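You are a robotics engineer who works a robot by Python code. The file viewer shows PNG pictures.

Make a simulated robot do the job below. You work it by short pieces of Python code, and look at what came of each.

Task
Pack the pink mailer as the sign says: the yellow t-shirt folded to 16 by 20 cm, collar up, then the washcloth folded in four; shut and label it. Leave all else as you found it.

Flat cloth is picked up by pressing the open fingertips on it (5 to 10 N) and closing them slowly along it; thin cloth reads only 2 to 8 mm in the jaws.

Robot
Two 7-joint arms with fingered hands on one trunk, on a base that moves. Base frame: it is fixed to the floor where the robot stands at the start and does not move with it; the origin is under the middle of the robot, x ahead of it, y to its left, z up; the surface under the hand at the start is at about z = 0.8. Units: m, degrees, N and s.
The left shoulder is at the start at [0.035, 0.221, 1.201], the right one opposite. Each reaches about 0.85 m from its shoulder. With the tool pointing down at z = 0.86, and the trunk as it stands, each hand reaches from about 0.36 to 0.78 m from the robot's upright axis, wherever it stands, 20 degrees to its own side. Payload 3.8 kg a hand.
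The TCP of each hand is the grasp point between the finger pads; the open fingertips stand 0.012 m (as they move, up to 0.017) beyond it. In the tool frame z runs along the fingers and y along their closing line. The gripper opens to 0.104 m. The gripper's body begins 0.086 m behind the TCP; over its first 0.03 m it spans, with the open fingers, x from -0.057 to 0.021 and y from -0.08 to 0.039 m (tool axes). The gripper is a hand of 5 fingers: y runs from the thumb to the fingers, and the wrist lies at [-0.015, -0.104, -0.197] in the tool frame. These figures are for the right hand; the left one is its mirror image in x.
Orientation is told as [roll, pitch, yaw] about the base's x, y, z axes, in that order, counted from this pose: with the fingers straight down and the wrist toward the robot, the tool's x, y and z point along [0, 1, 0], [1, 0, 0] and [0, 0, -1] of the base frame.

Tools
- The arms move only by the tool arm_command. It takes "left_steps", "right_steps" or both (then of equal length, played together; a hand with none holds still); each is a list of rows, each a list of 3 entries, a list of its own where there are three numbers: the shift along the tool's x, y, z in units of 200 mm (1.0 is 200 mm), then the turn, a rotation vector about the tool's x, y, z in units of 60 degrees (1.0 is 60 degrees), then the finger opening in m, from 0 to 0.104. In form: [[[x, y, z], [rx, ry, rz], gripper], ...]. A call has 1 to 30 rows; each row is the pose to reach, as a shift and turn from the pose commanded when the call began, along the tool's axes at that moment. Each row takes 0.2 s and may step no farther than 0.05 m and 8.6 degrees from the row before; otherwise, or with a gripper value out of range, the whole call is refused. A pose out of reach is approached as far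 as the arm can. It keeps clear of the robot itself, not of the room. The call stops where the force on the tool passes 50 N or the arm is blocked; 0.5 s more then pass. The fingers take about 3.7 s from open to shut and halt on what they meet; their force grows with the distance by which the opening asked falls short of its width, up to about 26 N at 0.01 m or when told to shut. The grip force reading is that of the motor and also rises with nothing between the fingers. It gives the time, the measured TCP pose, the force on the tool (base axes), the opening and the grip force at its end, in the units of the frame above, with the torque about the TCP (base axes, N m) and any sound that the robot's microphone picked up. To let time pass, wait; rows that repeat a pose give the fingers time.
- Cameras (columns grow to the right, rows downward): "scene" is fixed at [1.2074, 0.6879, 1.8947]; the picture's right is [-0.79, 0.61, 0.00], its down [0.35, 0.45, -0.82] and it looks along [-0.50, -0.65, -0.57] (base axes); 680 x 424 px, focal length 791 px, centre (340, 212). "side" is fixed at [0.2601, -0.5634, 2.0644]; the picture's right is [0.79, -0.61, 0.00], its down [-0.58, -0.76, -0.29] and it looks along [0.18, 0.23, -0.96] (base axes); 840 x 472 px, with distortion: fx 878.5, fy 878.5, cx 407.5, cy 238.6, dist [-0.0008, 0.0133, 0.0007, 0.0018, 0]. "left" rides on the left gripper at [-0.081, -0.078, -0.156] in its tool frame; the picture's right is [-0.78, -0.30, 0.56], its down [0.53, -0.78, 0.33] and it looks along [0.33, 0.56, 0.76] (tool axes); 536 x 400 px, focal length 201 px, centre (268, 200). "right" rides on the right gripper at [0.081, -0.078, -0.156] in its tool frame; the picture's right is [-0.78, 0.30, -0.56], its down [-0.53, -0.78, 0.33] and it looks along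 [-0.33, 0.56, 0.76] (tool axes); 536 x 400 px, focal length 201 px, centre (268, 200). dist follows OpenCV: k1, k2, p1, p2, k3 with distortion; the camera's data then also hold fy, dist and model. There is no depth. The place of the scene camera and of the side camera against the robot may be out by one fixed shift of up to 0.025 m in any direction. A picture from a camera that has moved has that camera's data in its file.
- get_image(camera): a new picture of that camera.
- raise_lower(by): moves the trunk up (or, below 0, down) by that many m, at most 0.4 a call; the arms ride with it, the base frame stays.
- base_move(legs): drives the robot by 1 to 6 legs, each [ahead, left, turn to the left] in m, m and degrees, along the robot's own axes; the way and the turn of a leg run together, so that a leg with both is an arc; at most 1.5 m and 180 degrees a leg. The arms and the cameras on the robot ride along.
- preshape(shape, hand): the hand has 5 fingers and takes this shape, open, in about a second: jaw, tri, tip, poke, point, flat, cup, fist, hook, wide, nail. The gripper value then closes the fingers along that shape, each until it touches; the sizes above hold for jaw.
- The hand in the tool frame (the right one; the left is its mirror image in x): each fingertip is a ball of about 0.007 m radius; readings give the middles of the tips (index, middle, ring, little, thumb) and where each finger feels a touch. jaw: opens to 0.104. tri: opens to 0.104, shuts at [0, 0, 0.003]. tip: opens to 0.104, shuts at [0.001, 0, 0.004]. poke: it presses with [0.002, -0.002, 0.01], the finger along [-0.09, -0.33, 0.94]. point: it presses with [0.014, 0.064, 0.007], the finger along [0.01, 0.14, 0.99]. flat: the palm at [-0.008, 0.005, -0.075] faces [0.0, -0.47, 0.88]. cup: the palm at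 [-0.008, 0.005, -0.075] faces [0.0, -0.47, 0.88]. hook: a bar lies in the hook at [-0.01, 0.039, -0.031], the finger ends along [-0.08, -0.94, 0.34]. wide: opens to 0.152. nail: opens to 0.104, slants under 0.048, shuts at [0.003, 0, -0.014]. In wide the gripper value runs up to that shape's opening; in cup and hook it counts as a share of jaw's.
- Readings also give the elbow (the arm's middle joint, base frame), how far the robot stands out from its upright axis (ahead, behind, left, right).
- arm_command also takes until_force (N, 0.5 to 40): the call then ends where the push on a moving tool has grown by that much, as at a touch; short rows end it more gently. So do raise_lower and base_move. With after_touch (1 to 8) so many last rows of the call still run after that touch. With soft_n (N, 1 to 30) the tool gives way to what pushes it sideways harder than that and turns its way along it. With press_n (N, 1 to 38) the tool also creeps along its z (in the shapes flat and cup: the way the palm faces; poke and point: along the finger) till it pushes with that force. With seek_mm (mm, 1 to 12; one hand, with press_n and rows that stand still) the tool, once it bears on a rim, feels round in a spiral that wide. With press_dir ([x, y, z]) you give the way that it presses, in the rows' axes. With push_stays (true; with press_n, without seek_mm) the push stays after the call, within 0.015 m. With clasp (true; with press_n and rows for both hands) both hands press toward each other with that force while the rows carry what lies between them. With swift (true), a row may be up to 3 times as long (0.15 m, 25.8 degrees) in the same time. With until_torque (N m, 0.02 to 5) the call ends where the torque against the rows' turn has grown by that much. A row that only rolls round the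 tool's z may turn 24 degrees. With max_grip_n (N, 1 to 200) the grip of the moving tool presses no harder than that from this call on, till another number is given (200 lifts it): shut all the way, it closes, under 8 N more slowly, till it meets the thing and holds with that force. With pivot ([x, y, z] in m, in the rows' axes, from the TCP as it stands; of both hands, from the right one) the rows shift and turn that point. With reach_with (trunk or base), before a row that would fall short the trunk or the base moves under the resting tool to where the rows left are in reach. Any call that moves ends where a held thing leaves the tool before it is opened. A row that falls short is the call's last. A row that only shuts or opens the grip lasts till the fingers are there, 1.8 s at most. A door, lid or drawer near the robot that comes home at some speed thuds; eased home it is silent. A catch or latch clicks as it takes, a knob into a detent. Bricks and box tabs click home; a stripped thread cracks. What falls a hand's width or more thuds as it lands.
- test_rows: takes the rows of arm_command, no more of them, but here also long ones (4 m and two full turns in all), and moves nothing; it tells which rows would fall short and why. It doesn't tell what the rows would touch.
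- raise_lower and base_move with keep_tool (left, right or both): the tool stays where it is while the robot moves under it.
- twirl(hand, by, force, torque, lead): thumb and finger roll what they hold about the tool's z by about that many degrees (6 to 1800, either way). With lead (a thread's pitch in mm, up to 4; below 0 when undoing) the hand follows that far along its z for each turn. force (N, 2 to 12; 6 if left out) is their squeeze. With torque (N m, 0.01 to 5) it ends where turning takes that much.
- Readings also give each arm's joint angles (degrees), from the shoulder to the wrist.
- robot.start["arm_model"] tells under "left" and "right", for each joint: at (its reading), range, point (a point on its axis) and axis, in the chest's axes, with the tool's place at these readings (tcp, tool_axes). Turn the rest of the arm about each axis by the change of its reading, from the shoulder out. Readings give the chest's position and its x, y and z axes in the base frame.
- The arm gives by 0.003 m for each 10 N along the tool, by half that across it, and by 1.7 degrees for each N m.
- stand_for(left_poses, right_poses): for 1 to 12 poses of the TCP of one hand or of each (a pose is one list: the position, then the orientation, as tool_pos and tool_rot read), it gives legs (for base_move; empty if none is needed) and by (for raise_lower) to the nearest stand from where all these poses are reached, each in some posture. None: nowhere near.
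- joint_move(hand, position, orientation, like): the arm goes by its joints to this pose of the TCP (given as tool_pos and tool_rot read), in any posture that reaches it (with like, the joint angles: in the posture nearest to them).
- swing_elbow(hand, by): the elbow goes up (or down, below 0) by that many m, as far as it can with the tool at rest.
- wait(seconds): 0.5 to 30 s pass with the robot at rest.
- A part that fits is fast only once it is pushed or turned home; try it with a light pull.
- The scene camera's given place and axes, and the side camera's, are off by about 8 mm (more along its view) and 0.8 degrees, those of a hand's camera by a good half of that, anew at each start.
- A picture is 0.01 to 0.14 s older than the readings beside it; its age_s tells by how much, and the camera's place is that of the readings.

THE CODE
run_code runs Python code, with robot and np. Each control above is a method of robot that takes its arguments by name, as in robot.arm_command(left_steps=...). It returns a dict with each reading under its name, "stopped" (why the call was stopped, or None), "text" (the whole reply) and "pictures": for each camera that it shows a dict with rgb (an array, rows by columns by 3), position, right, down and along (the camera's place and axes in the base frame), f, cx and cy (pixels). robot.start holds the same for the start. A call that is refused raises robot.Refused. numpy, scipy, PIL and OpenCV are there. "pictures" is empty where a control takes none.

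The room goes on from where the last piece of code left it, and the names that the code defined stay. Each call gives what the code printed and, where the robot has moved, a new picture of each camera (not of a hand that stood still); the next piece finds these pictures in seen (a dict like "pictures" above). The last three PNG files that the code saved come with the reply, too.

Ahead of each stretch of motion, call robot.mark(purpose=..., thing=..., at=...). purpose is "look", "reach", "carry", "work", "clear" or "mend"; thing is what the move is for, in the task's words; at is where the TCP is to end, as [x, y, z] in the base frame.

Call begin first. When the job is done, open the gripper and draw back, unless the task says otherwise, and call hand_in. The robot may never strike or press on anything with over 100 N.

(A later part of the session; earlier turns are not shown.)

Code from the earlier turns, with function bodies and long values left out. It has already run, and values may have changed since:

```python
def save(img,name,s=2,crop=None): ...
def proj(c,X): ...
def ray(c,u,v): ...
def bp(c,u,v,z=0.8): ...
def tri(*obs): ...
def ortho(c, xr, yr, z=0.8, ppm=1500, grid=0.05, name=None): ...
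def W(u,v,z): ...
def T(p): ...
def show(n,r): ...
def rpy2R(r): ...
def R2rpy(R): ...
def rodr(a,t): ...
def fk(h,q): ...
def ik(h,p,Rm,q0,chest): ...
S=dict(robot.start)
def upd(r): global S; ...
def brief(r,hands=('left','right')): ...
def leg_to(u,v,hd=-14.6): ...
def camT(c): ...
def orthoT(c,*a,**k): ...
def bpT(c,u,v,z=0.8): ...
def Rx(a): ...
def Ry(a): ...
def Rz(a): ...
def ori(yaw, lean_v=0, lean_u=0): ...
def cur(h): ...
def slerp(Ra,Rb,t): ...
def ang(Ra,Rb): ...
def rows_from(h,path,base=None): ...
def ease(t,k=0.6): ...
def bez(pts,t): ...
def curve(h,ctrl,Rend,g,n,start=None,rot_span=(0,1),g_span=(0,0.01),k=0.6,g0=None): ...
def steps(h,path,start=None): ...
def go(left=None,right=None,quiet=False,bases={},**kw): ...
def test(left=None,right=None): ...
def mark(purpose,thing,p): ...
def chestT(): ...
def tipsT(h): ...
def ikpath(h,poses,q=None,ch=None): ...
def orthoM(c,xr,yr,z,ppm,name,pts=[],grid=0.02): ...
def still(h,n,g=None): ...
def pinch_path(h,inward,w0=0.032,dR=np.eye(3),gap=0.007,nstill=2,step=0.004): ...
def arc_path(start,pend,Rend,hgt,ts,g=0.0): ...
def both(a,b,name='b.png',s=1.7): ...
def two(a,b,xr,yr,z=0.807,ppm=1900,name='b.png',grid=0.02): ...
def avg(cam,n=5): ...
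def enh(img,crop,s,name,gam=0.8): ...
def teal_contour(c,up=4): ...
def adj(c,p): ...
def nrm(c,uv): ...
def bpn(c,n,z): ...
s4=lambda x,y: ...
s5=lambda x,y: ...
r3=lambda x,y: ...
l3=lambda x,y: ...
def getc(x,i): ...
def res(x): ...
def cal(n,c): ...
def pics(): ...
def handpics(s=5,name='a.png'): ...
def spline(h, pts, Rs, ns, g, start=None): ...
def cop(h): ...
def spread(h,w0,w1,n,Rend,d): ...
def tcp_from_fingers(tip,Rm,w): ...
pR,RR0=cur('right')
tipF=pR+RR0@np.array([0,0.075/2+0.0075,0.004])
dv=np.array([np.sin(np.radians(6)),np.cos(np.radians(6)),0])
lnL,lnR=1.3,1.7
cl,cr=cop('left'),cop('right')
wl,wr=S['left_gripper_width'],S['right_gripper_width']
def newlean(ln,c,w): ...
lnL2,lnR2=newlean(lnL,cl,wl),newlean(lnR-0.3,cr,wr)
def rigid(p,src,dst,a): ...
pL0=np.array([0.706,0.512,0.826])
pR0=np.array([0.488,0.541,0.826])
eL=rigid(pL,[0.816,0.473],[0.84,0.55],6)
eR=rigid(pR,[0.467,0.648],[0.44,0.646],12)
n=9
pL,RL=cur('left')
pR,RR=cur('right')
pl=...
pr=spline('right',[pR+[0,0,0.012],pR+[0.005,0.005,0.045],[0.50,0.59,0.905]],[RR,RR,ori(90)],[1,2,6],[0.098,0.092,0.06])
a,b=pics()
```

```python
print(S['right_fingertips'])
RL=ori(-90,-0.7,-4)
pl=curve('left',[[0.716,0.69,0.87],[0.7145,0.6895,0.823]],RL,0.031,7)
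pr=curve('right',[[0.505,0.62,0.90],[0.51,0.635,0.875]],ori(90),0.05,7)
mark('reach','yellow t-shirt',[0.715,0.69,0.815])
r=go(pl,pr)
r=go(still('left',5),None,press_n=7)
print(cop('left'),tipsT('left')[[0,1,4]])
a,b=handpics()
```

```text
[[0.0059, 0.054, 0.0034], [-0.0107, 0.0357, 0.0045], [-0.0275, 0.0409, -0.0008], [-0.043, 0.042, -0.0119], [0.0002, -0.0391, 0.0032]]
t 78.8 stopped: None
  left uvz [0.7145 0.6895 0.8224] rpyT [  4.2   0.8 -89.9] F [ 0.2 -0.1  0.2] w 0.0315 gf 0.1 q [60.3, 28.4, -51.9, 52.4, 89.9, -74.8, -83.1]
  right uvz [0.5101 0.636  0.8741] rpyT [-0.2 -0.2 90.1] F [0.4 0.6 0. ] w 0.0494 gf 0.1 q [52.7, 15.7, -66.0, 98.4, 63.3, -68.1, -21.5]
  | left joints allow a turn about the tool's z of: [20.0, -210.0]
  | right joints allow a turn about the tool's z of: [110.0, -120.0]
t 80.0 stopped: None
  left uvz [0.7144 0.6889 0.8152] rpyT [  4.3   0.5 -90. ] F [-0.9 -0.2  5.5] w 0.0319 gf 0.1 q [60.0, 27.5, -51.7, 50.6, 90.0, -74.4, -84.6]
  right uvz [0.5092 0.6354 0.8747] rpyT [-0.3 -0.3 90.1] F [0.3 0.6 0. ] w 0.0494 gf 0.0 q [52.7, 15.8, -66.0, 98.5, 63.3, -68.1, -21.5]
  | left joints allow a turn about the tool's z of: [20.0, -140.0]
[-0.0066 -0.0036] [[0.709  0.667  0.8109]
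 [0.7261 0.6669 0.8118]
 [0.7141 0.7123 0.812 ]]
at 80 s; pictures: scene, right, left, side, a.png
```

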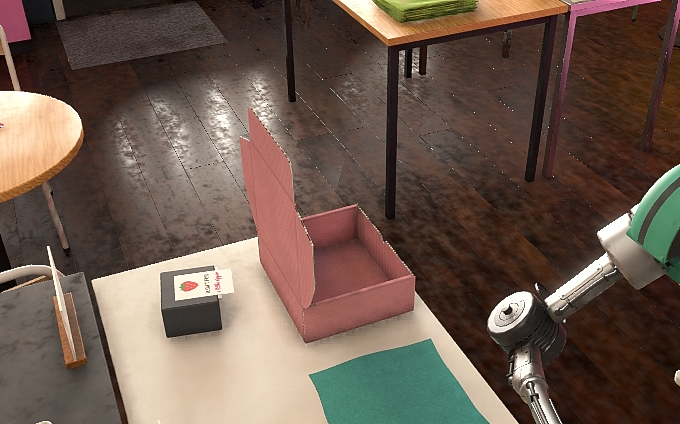

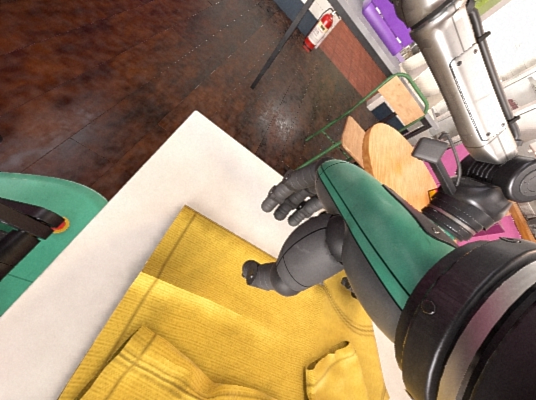

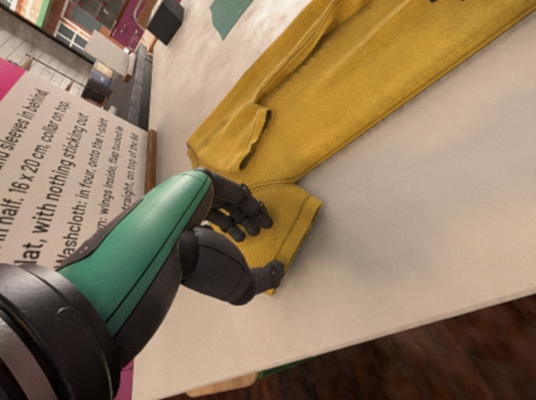

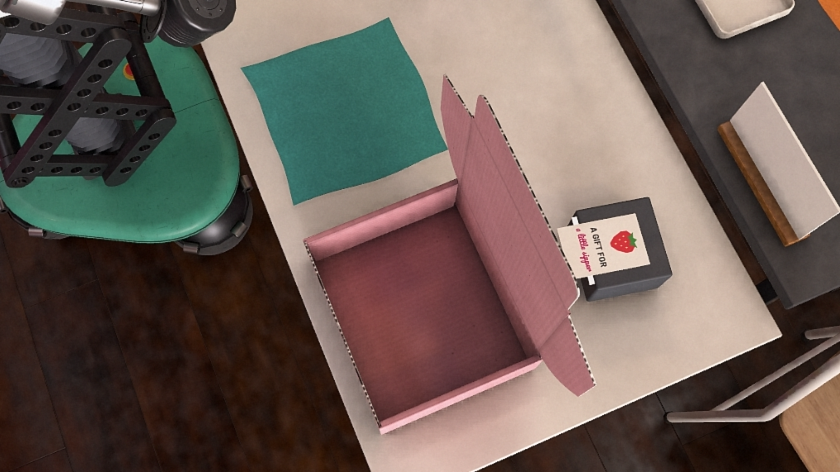

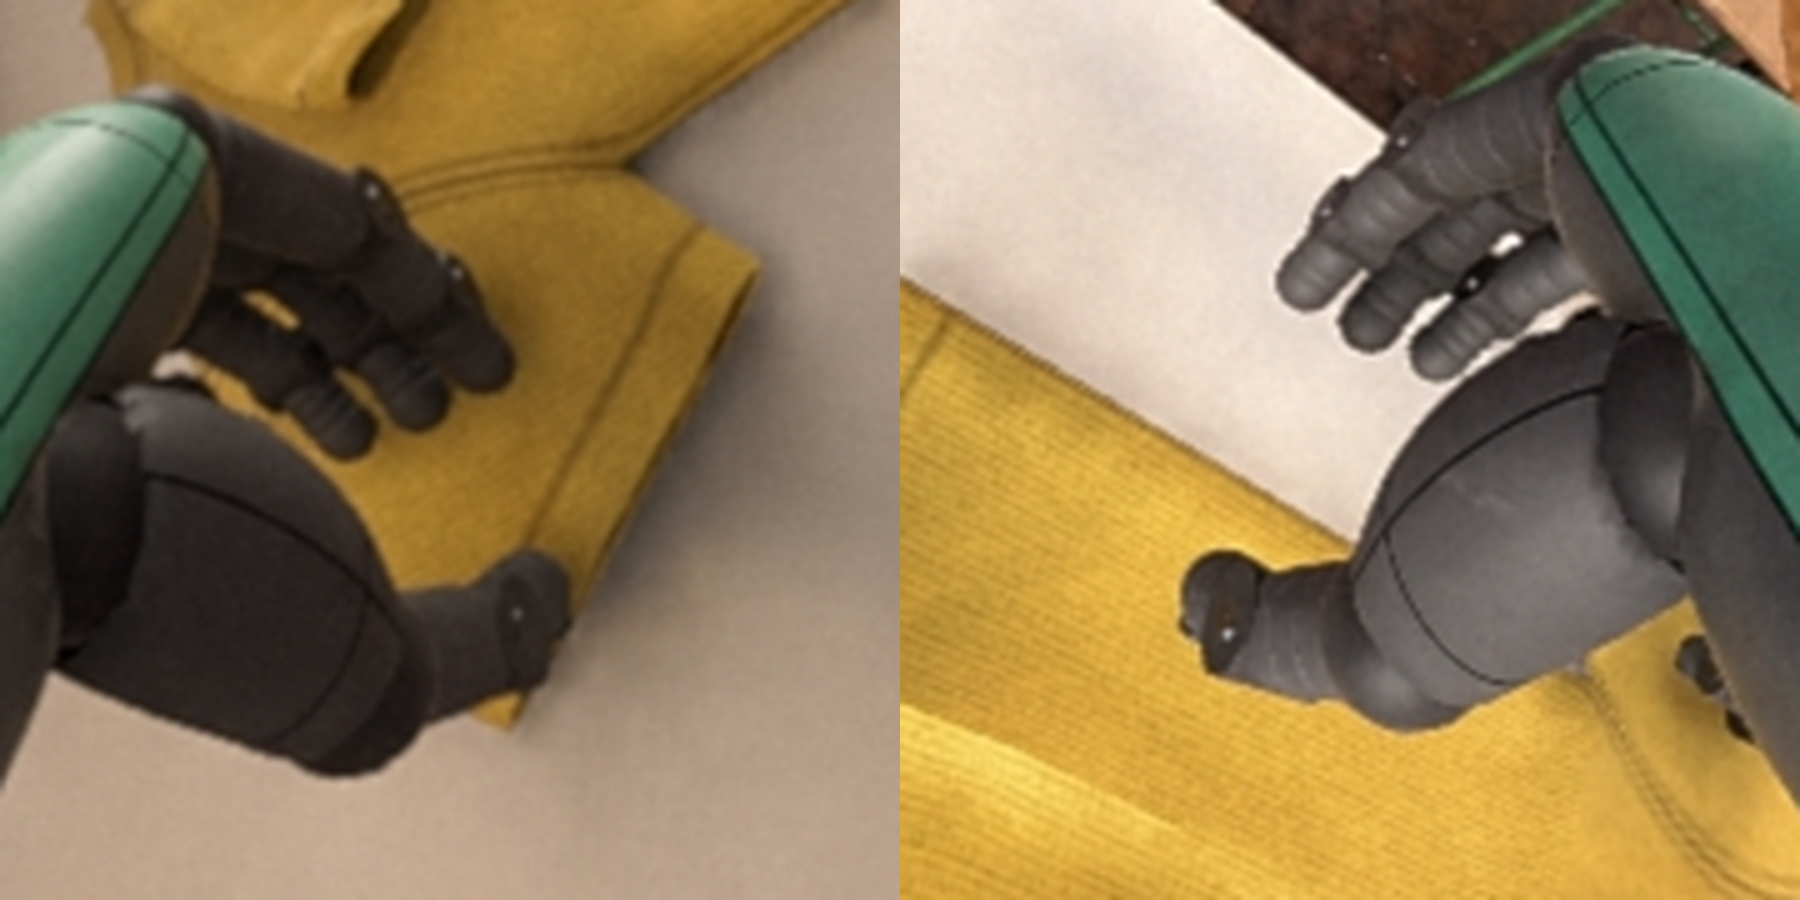

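```python
mark('work','yellow t-shirt',[0.715,0.675,0.815])
r=go(pinch_path('left',[0,-1.2,0],w0=0.031,step=0.0039),None,press_n=7,max_grip_n=12)
if 0.003<S['left_gripper_width']<0.014:
    stL=cur('left');endL=([0.715,0.503,0.827],ori(-90,-10,-10))
    mark('work','yellow t-shirt',endL[0])
    r=go(arc_path(stL,*endL,0.074,[0.04,0.1,0.18,0.27,0.36,0.45,0.52]),None)
a,b=handpics()
two(a,b,(0.38,0.88),(0.33,0.8),z=0.805)
```

```text
t 82.7 stopped: None
  left uvz [0.7153 0.6752 0.8139] rpyT [  4.1   0.6 -89.8] F [-0.8  1.   8.5] w 0.0084 gf 11.8 q [60.1, 26.2, -52.0, 50.6, 89.2, -73.7, -83.2]
  right uvz [0.5093 0.6356 0.8748] rpyT [-0.3 -0.3 90.1] F [0.3 0.4 0. ] w 0.0494 gf 0.0 q [52.7, 15.8, -66.0, 98.5, 63.3, -68.1, -21.5]
  | left joints allow a turn about the tool's z of: [20.0, -120.0]
t 84.6 stopped: None
  left uvz [0.7146 0.5835 0.8905] rpyT [  7.1   5.6 -90.4] F [-0.1 -0.2  0.1] w 0.0053 gf 11.7 q [65.3, 22.4, -55.3, 65.1, 79.9, -75.2, -63.3]
  right uvz [0.5102 0.6353 0.875 ] rpyT [-0.2 -0.3 90.1] F [ 0.3 -0.1 -0.1] w 0.0494 gf 0.0 q [52.7, 15.7, -65.9, 98.4, 63.3, -68.2, -21.5]
  | left joints allow a turn about the tool's z of: [40.0, -80.0]
at 85 s; pictures: scene, left, side, a.png, b.png
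```

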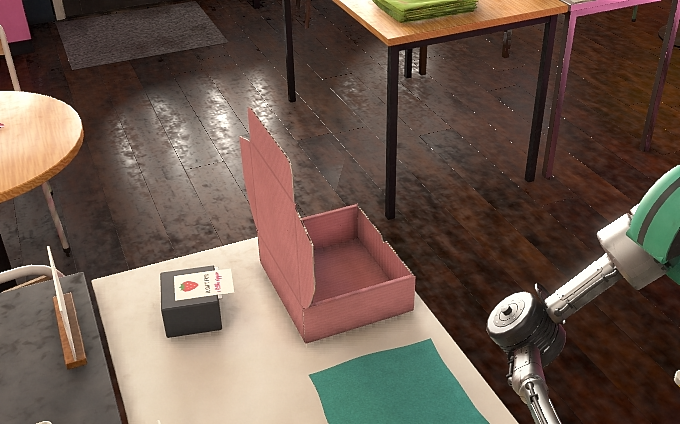

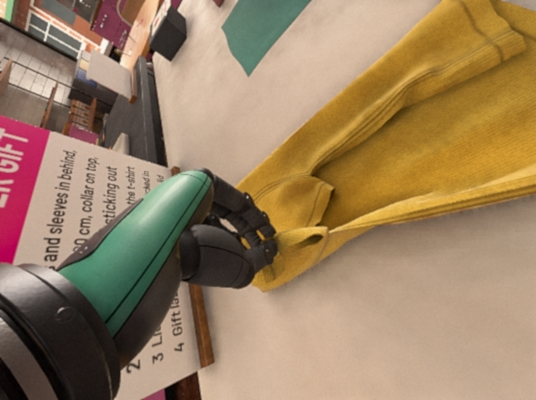

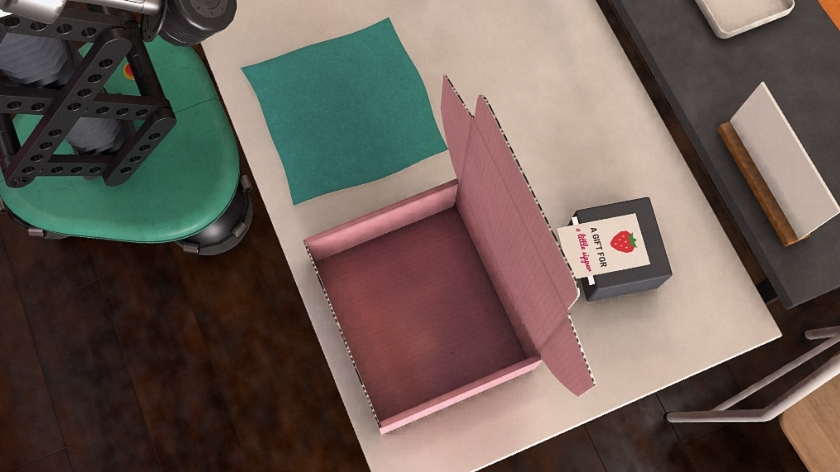

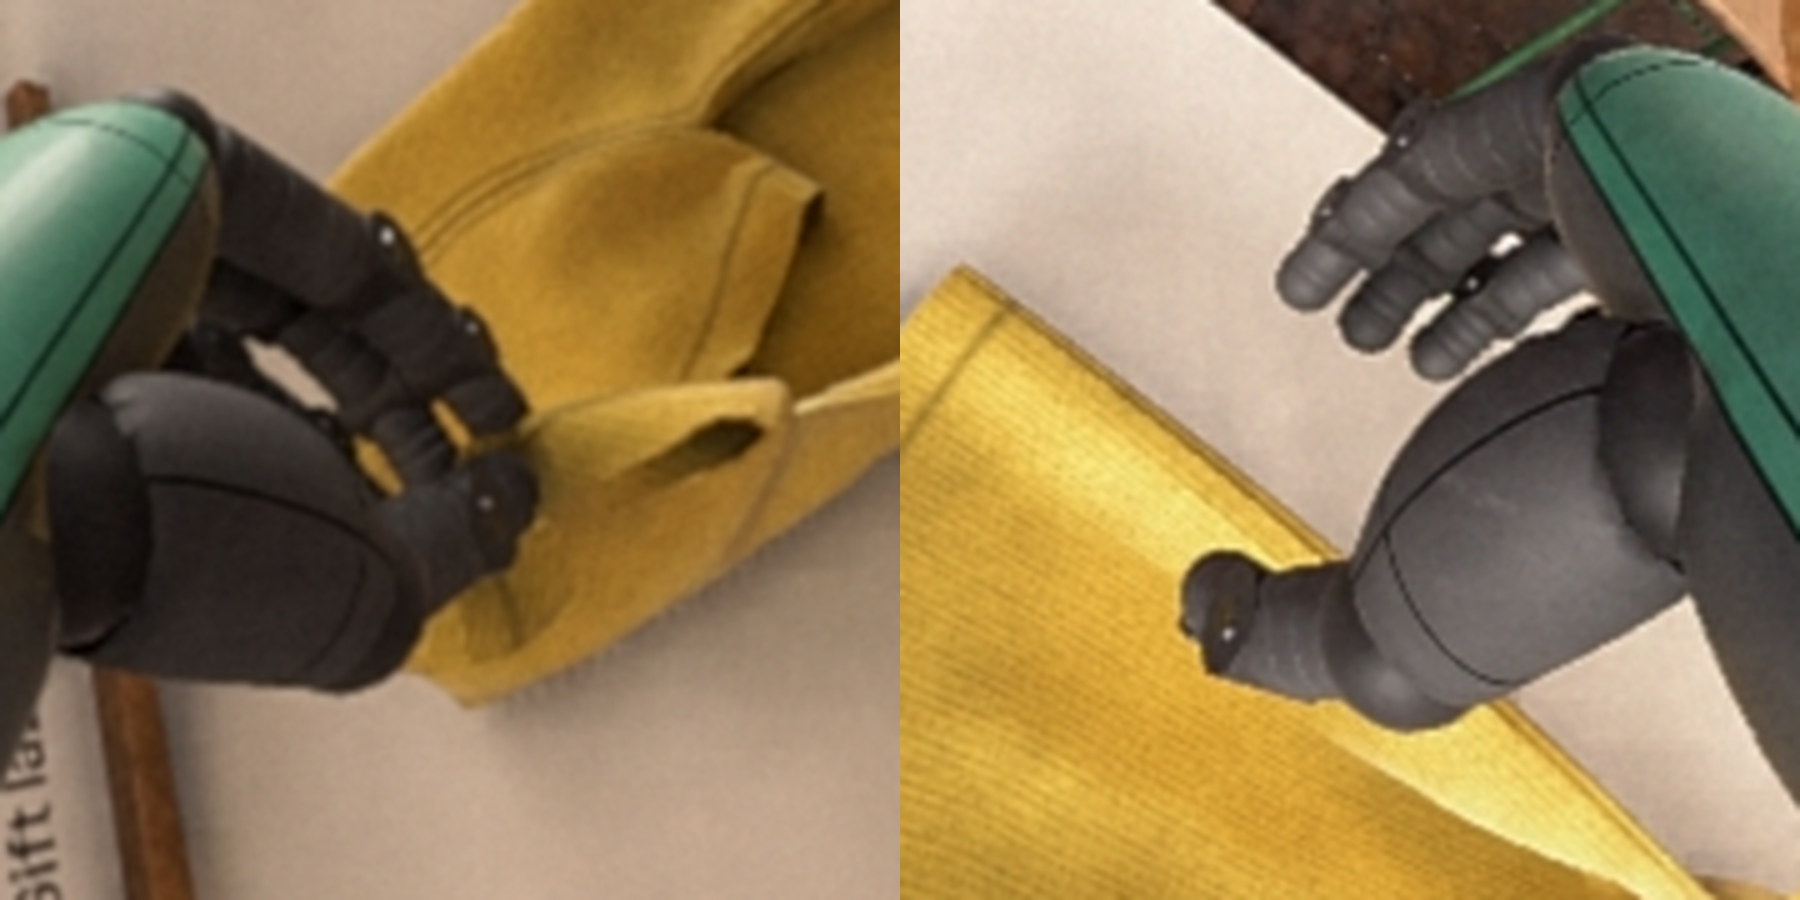

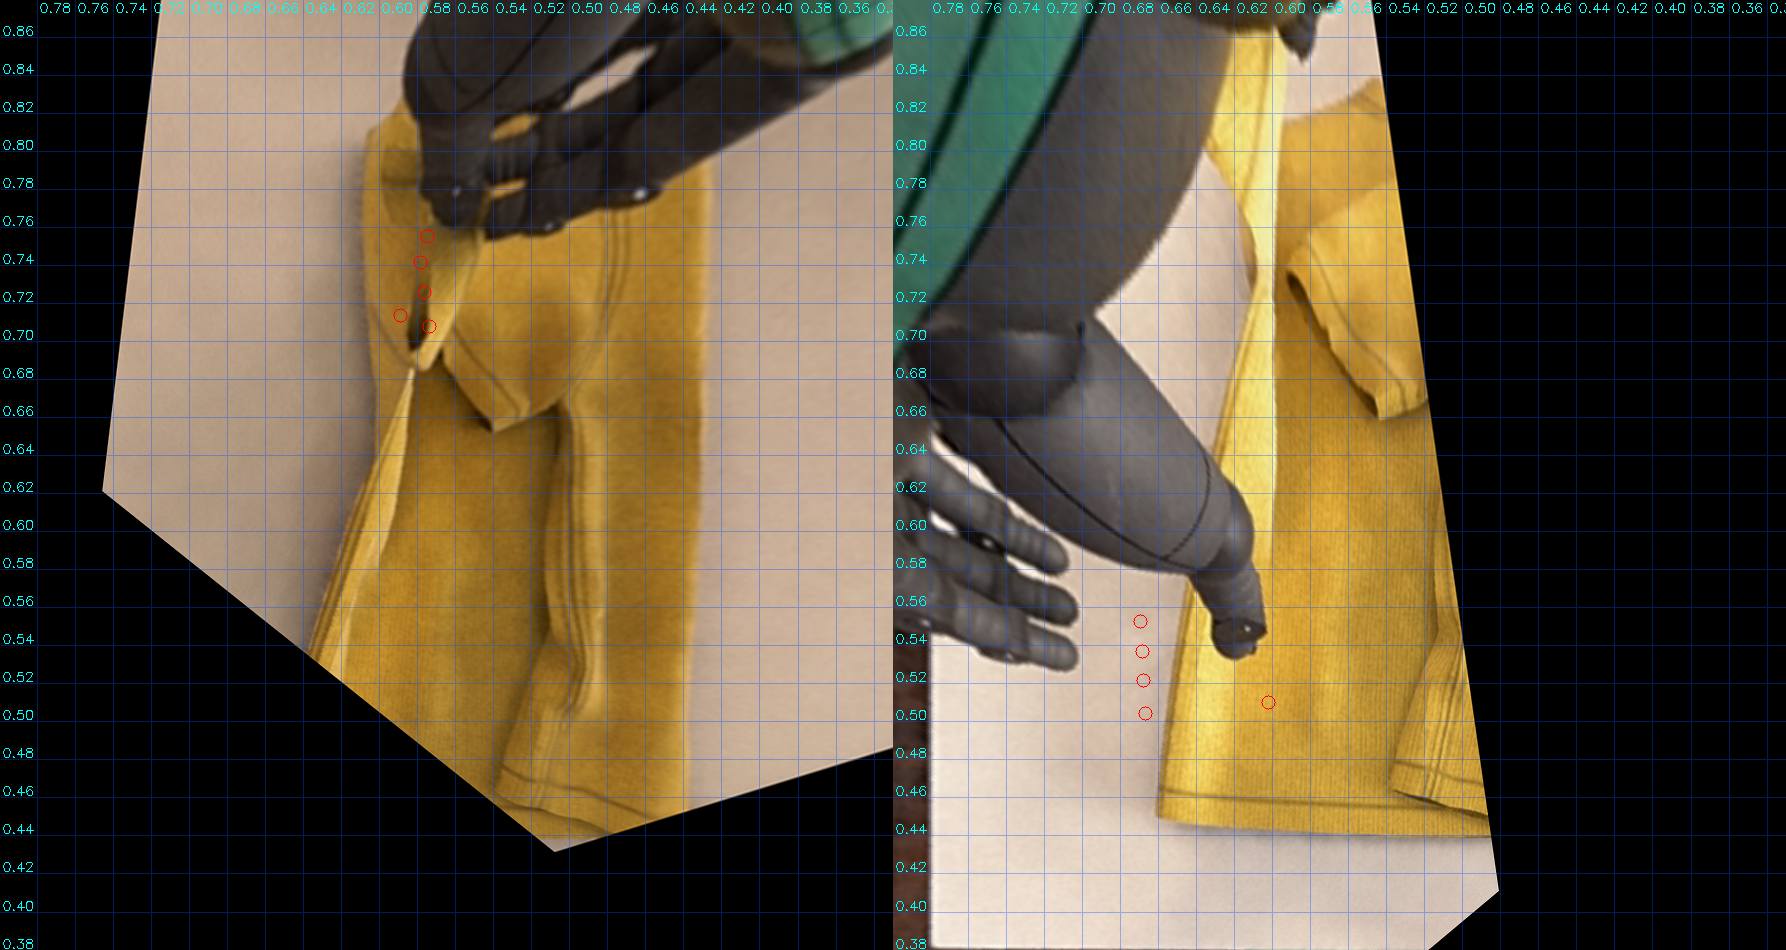

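```python
RR=ori(90,6)
pr=curve('right',[[0.492,0.636,0.855],[0.49,0.636,0.818]],RR,0.05,5)
tipz=0.818-0.0073
for u,v,z,w,ln in[(0.49,0.660,0,0.045,6),(0.49,0.652,0,0.040,6),(0.488,0.645,0,0.035,6),(0.483,0.640,0.001,0.030,5),(0.477,0.636,0.003,0.025,4),(0.471,0.633,0.005,0.02,3),(0.467,0.631,0.008,0.015,2),(0.466,0.630,0.010,0.01,1),(0.466,0.629,0.011,0.005,0),(0.466,0.628,0.011,0.0,0),(0.466,0.628,0.011,0.0,0)]:
    Rm=ori(90,ln);pr.append((tcp_from_fingers([u,v,tipz+z],Rm,w),Rm,w))
mark('reach','yellow t-shirt',pr[-1][0])
r=go(None,pr,max_grip_n=12)
a,b=handpics()
two(a,b,(0.38,0.88),(0.33,0.8),z=0.805)
```

```text
t 88.4 stopped: None
  left uvz [0.7146 0.5832 0.8902] rpyT [  7.1   5.5 -90.4] F [-0.  -0.2  0.1] w 0.0053 gf 11.1 q [65.2, 22.3, -55.2, 65.1, 79.9, -75.2, -63.4]
  right uvz [0.4658 0.6207 0.8255] rpyT [ 0.   0.1 89.7] F [-0.1  0.2  0.2] w 0.0 gf 10.6 q [45.9, 20.7, -70.0, 104.8, 56.8, -63.6, -18.7]
  | right joints allow a turn about the tool's z of: [120.0, -160.0]
at 88 s; pictures: scene, right, side, a.png, b.png
```

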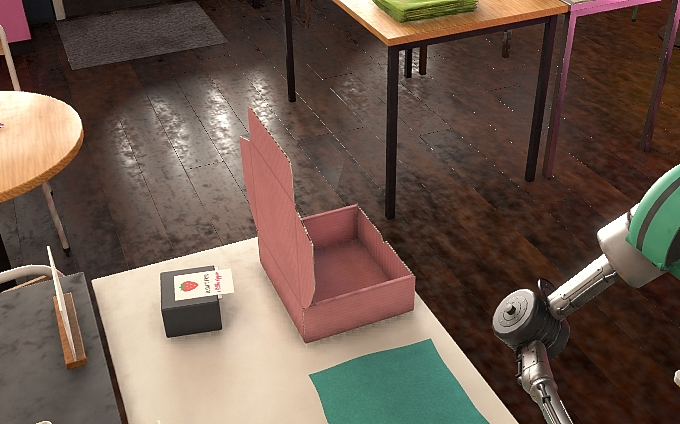

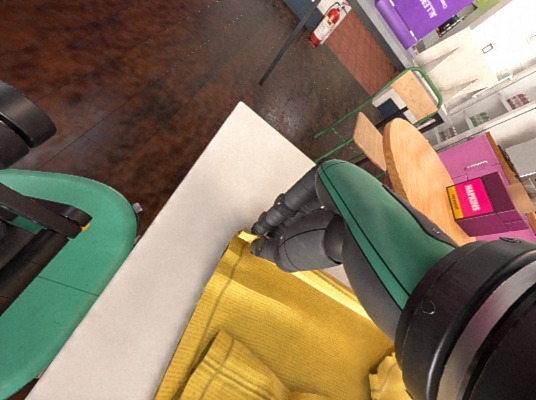

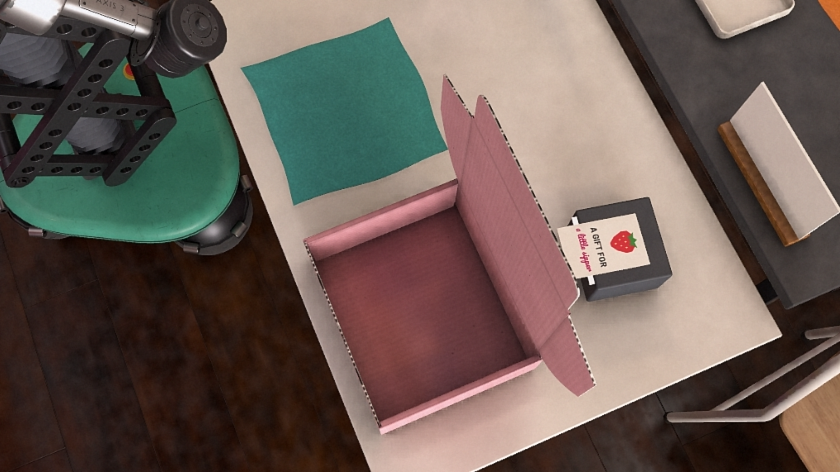

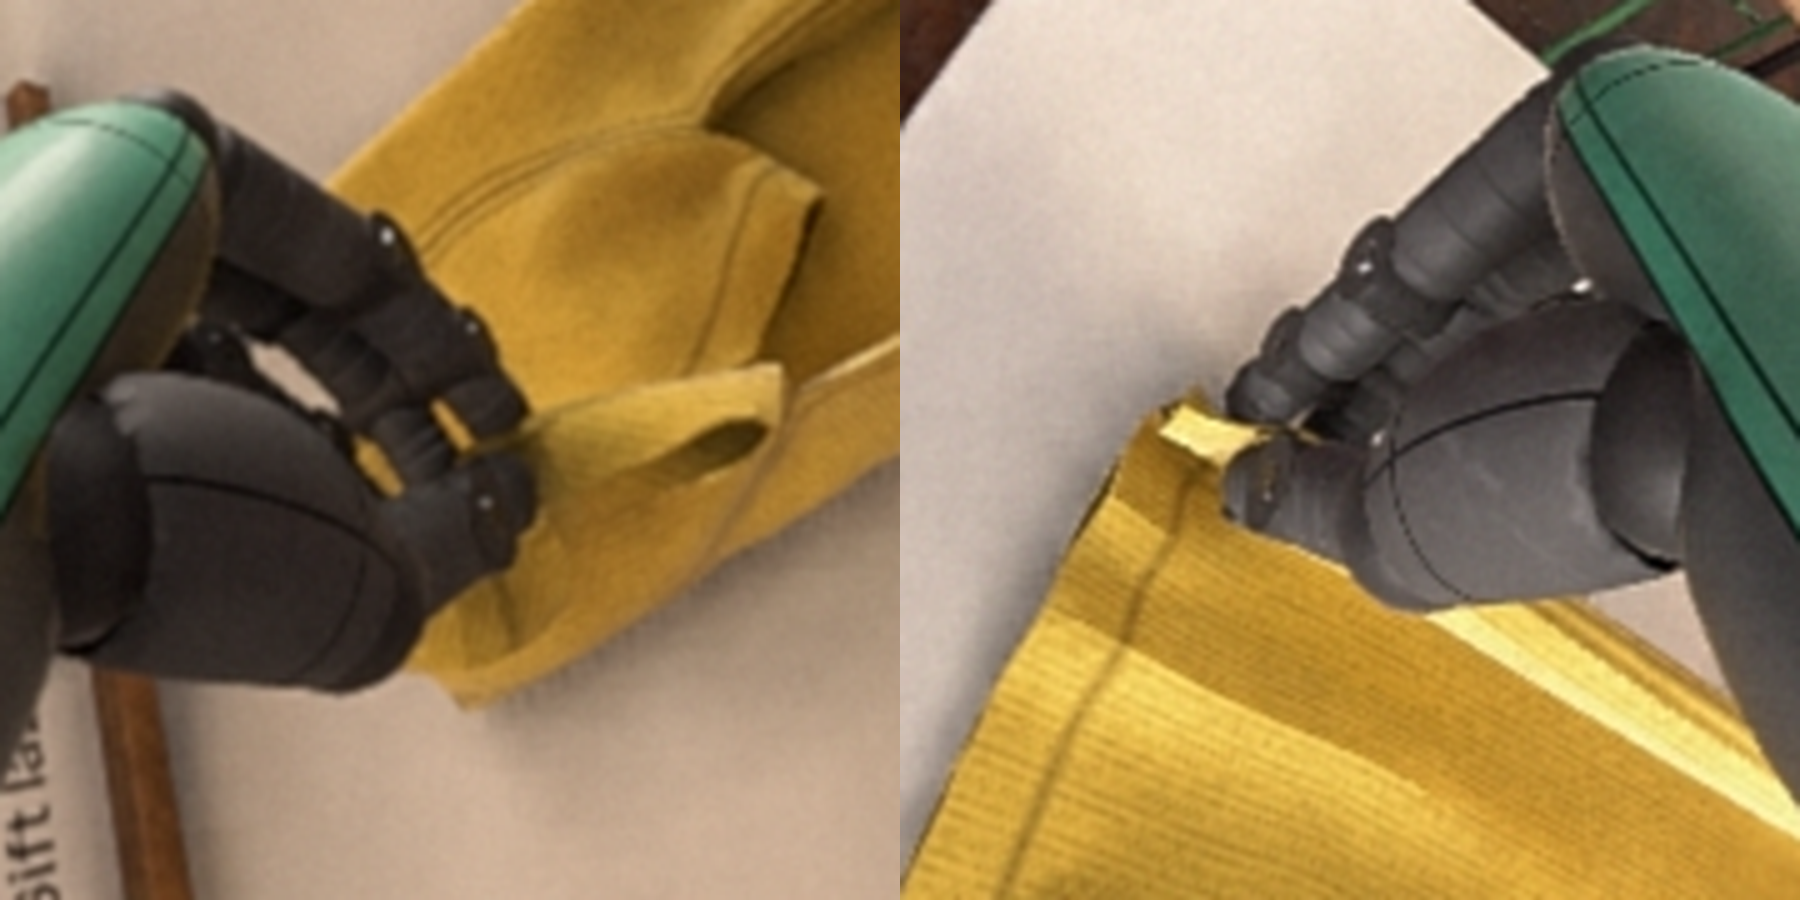

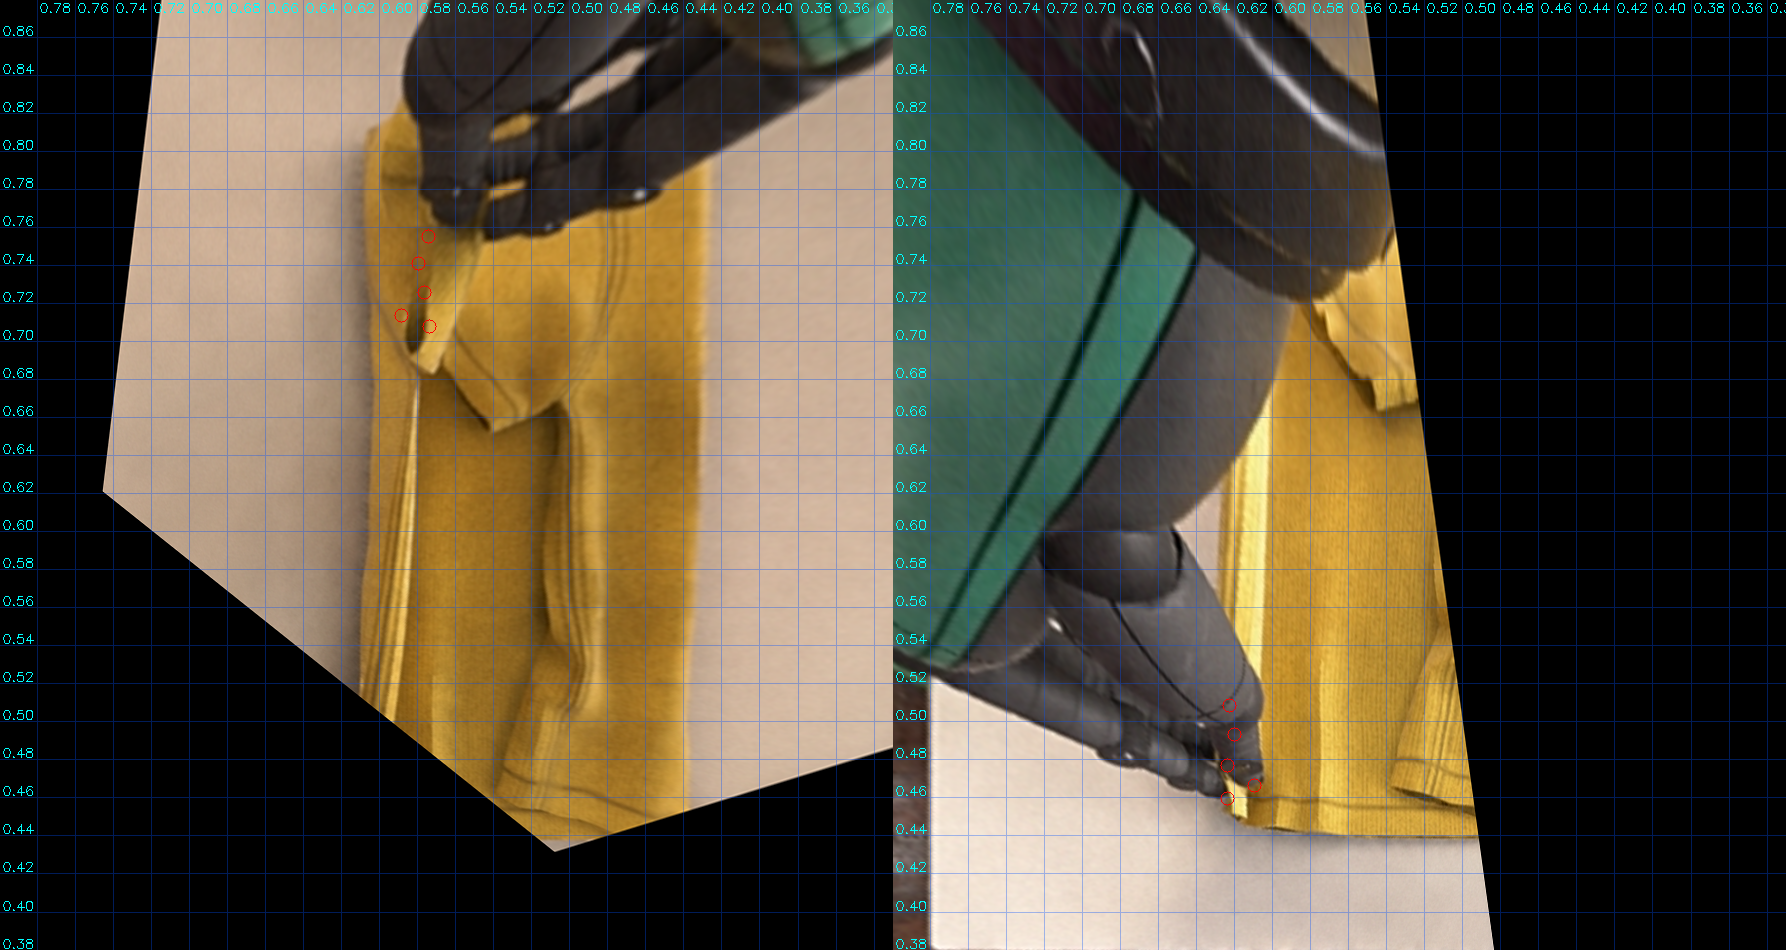

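```python
print(S['right_fingertips'],S.get('right_touch'))
b5=avg('right');enh(b5['rgb'],(205,205,305,285),14,'a.png',1.3)
print(r['text'][-900:])
```

```text
[[0.006, 0.0031, 0.0041], [-0.0111, 0.0031, 0.006], [-0.0274, -0.0003, 0.0001], [-0.0428, 0.0023, -0.0122], [-0.001, -0.011, 0.0041]] [None, None, None, None, [0.0041, -0.0274, 0.0121]]
054, 0.001]]
left_joint angles: [65.2, 22.3, -55.2, 65.1, 79.9, -75.2, -63.4]
left_elbow: [0.6059, 0.6881, 1.076]
right_tool_pos: [0.6072, 0.4832, 0.8255]
right_tool_rot: [0.0, 0.1, 75.1]
right_ft_force: [0.0, 0.2, 0.2]
right_moment: [-0.04, -0.01, 0.0]
right_gripper_width: 0.0
right_finger_force: 10.6
right_shape: jaw
right_fingertips: [[0.006, 0.0031, 0.0041], [-0.0111, 0.0031, 0.006], [-0.0274, -0.0003, 0.0001], [-0.0428, 0.0023, -0.0122], [-0.001, -0.011, 0.0041]]
right_joint angles: [45.9, 20.7, -70.0, 104.8, 56.8, -63.6, -18.7]
right_elbow: [0.404, 0.1122, 0.993]
right joints allow a turn about the tool's z of: [120.0, -160.0]
trunk travel left (down, up): [-0.276, 0.181]
robot x, y, heading: [0.2548, 0.4578, -13.7]
stands out: [0.64, 0.35, 0.39, 0.36]
chest position: [0.2501, 0.4574, 1.2039]
chest axes: [[0.9669, -0.2395, -0.0877], [0.2404, 0.9707, 0.0], [0.0851, -0.0211, 0.9961]]
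at 88 s; pictures: a.png
```

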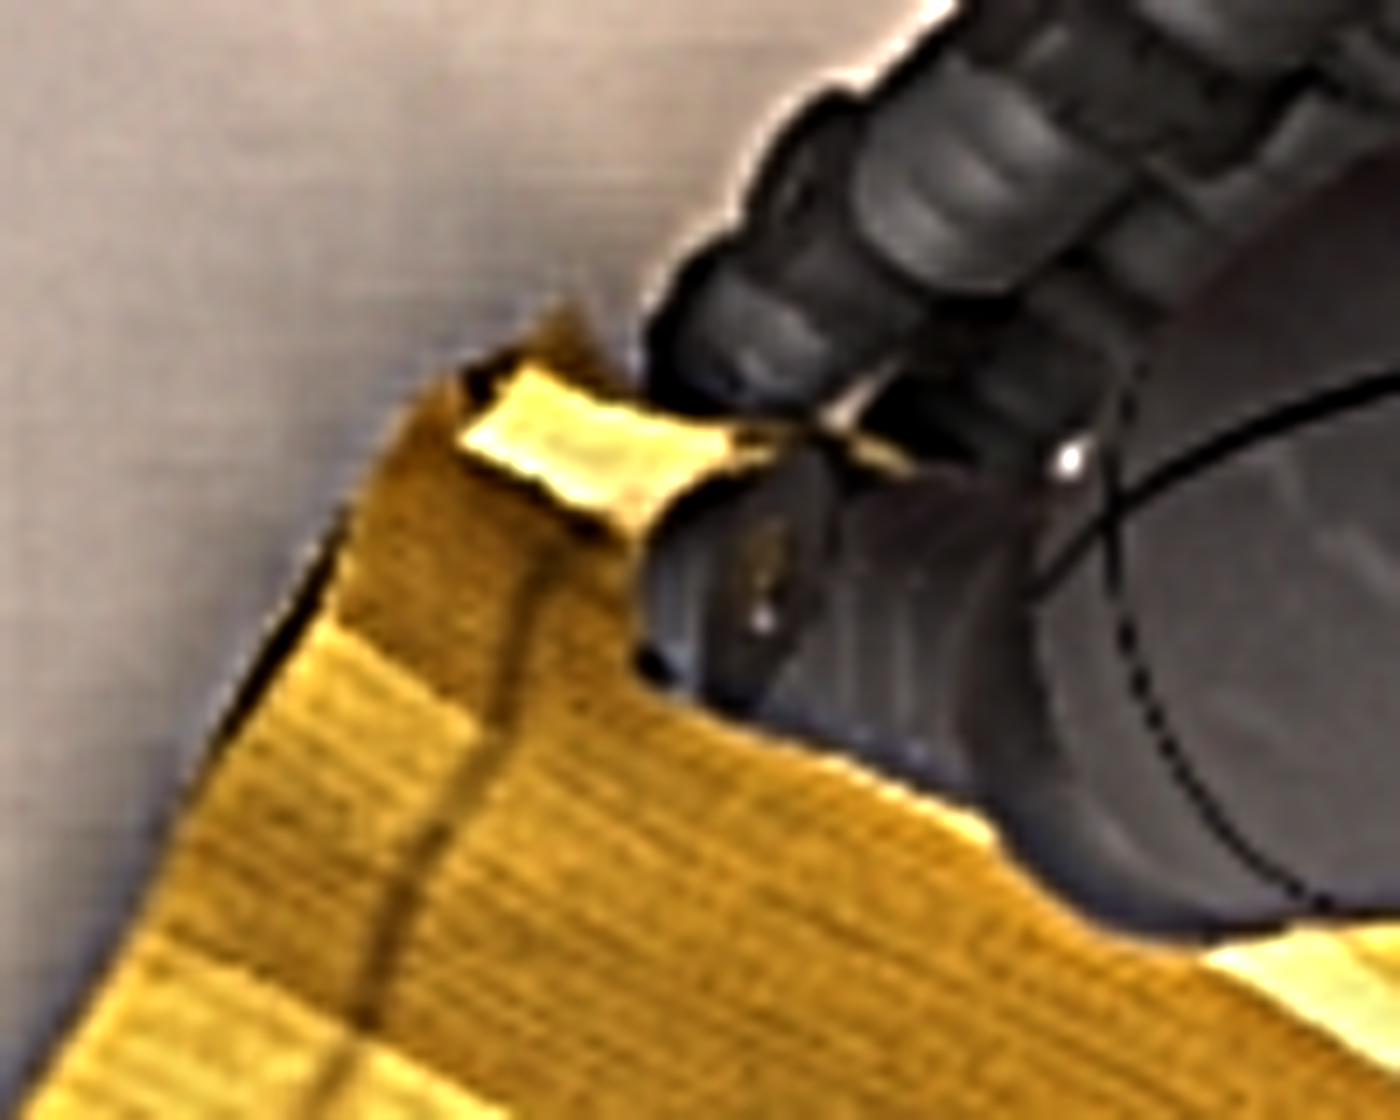

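```python
pl=spline('left',[[0.715,0.565,0.885],[0.715,0.528,0.862],[0.715,0.506,0.835]],[ori(-90,-10,-9),ori(-90,-18,-12),ori(-90,-24,-15)],[3,3,3],0.0)
pr=spline('right',[[0.464,0.603,0.837],[0.463,0.582,0.834],[0.462,0.569,0.8245]],[ori(90,-10),ori(90,-21),ori(90,-30)],[3,3,3],0.0)
mark('work','yellow t-shirt',pl[-1][0])
r=go(pl,pr)
a,b=handpics()
two(a,b,(0.38,0.88),(0.33,0.8),z=0.805)
```

```text
t 90.8 stopped: None
  left uvz [0.7158 0.5072 0.8351] rpyT [ 15.   24.1 -89.7] F [ 0.1 -0.2  0. ] w 0.0049 gf 11.8 q [68.7, 6.9, -70.7, 56.9, 60.8, -70.0, -52.2]
  right uvz [0.4625 0.5692 0.8246] rpyT [  0.2 -29.8  90.2] F [0.3 0.2 0.8] w 0.0 gf 12.1 q [27.5, 39.0, -57.5, 107.8, 95.5, -39.3, -64.1]
  | left joints allow a turn about the tool's z of: [20.0, -140.0]
  | right joints allow a turn about the tool's z of: [100.0, -260.0]
at 91 s; pictures: scene, right, left, side, a.png, b.png
```

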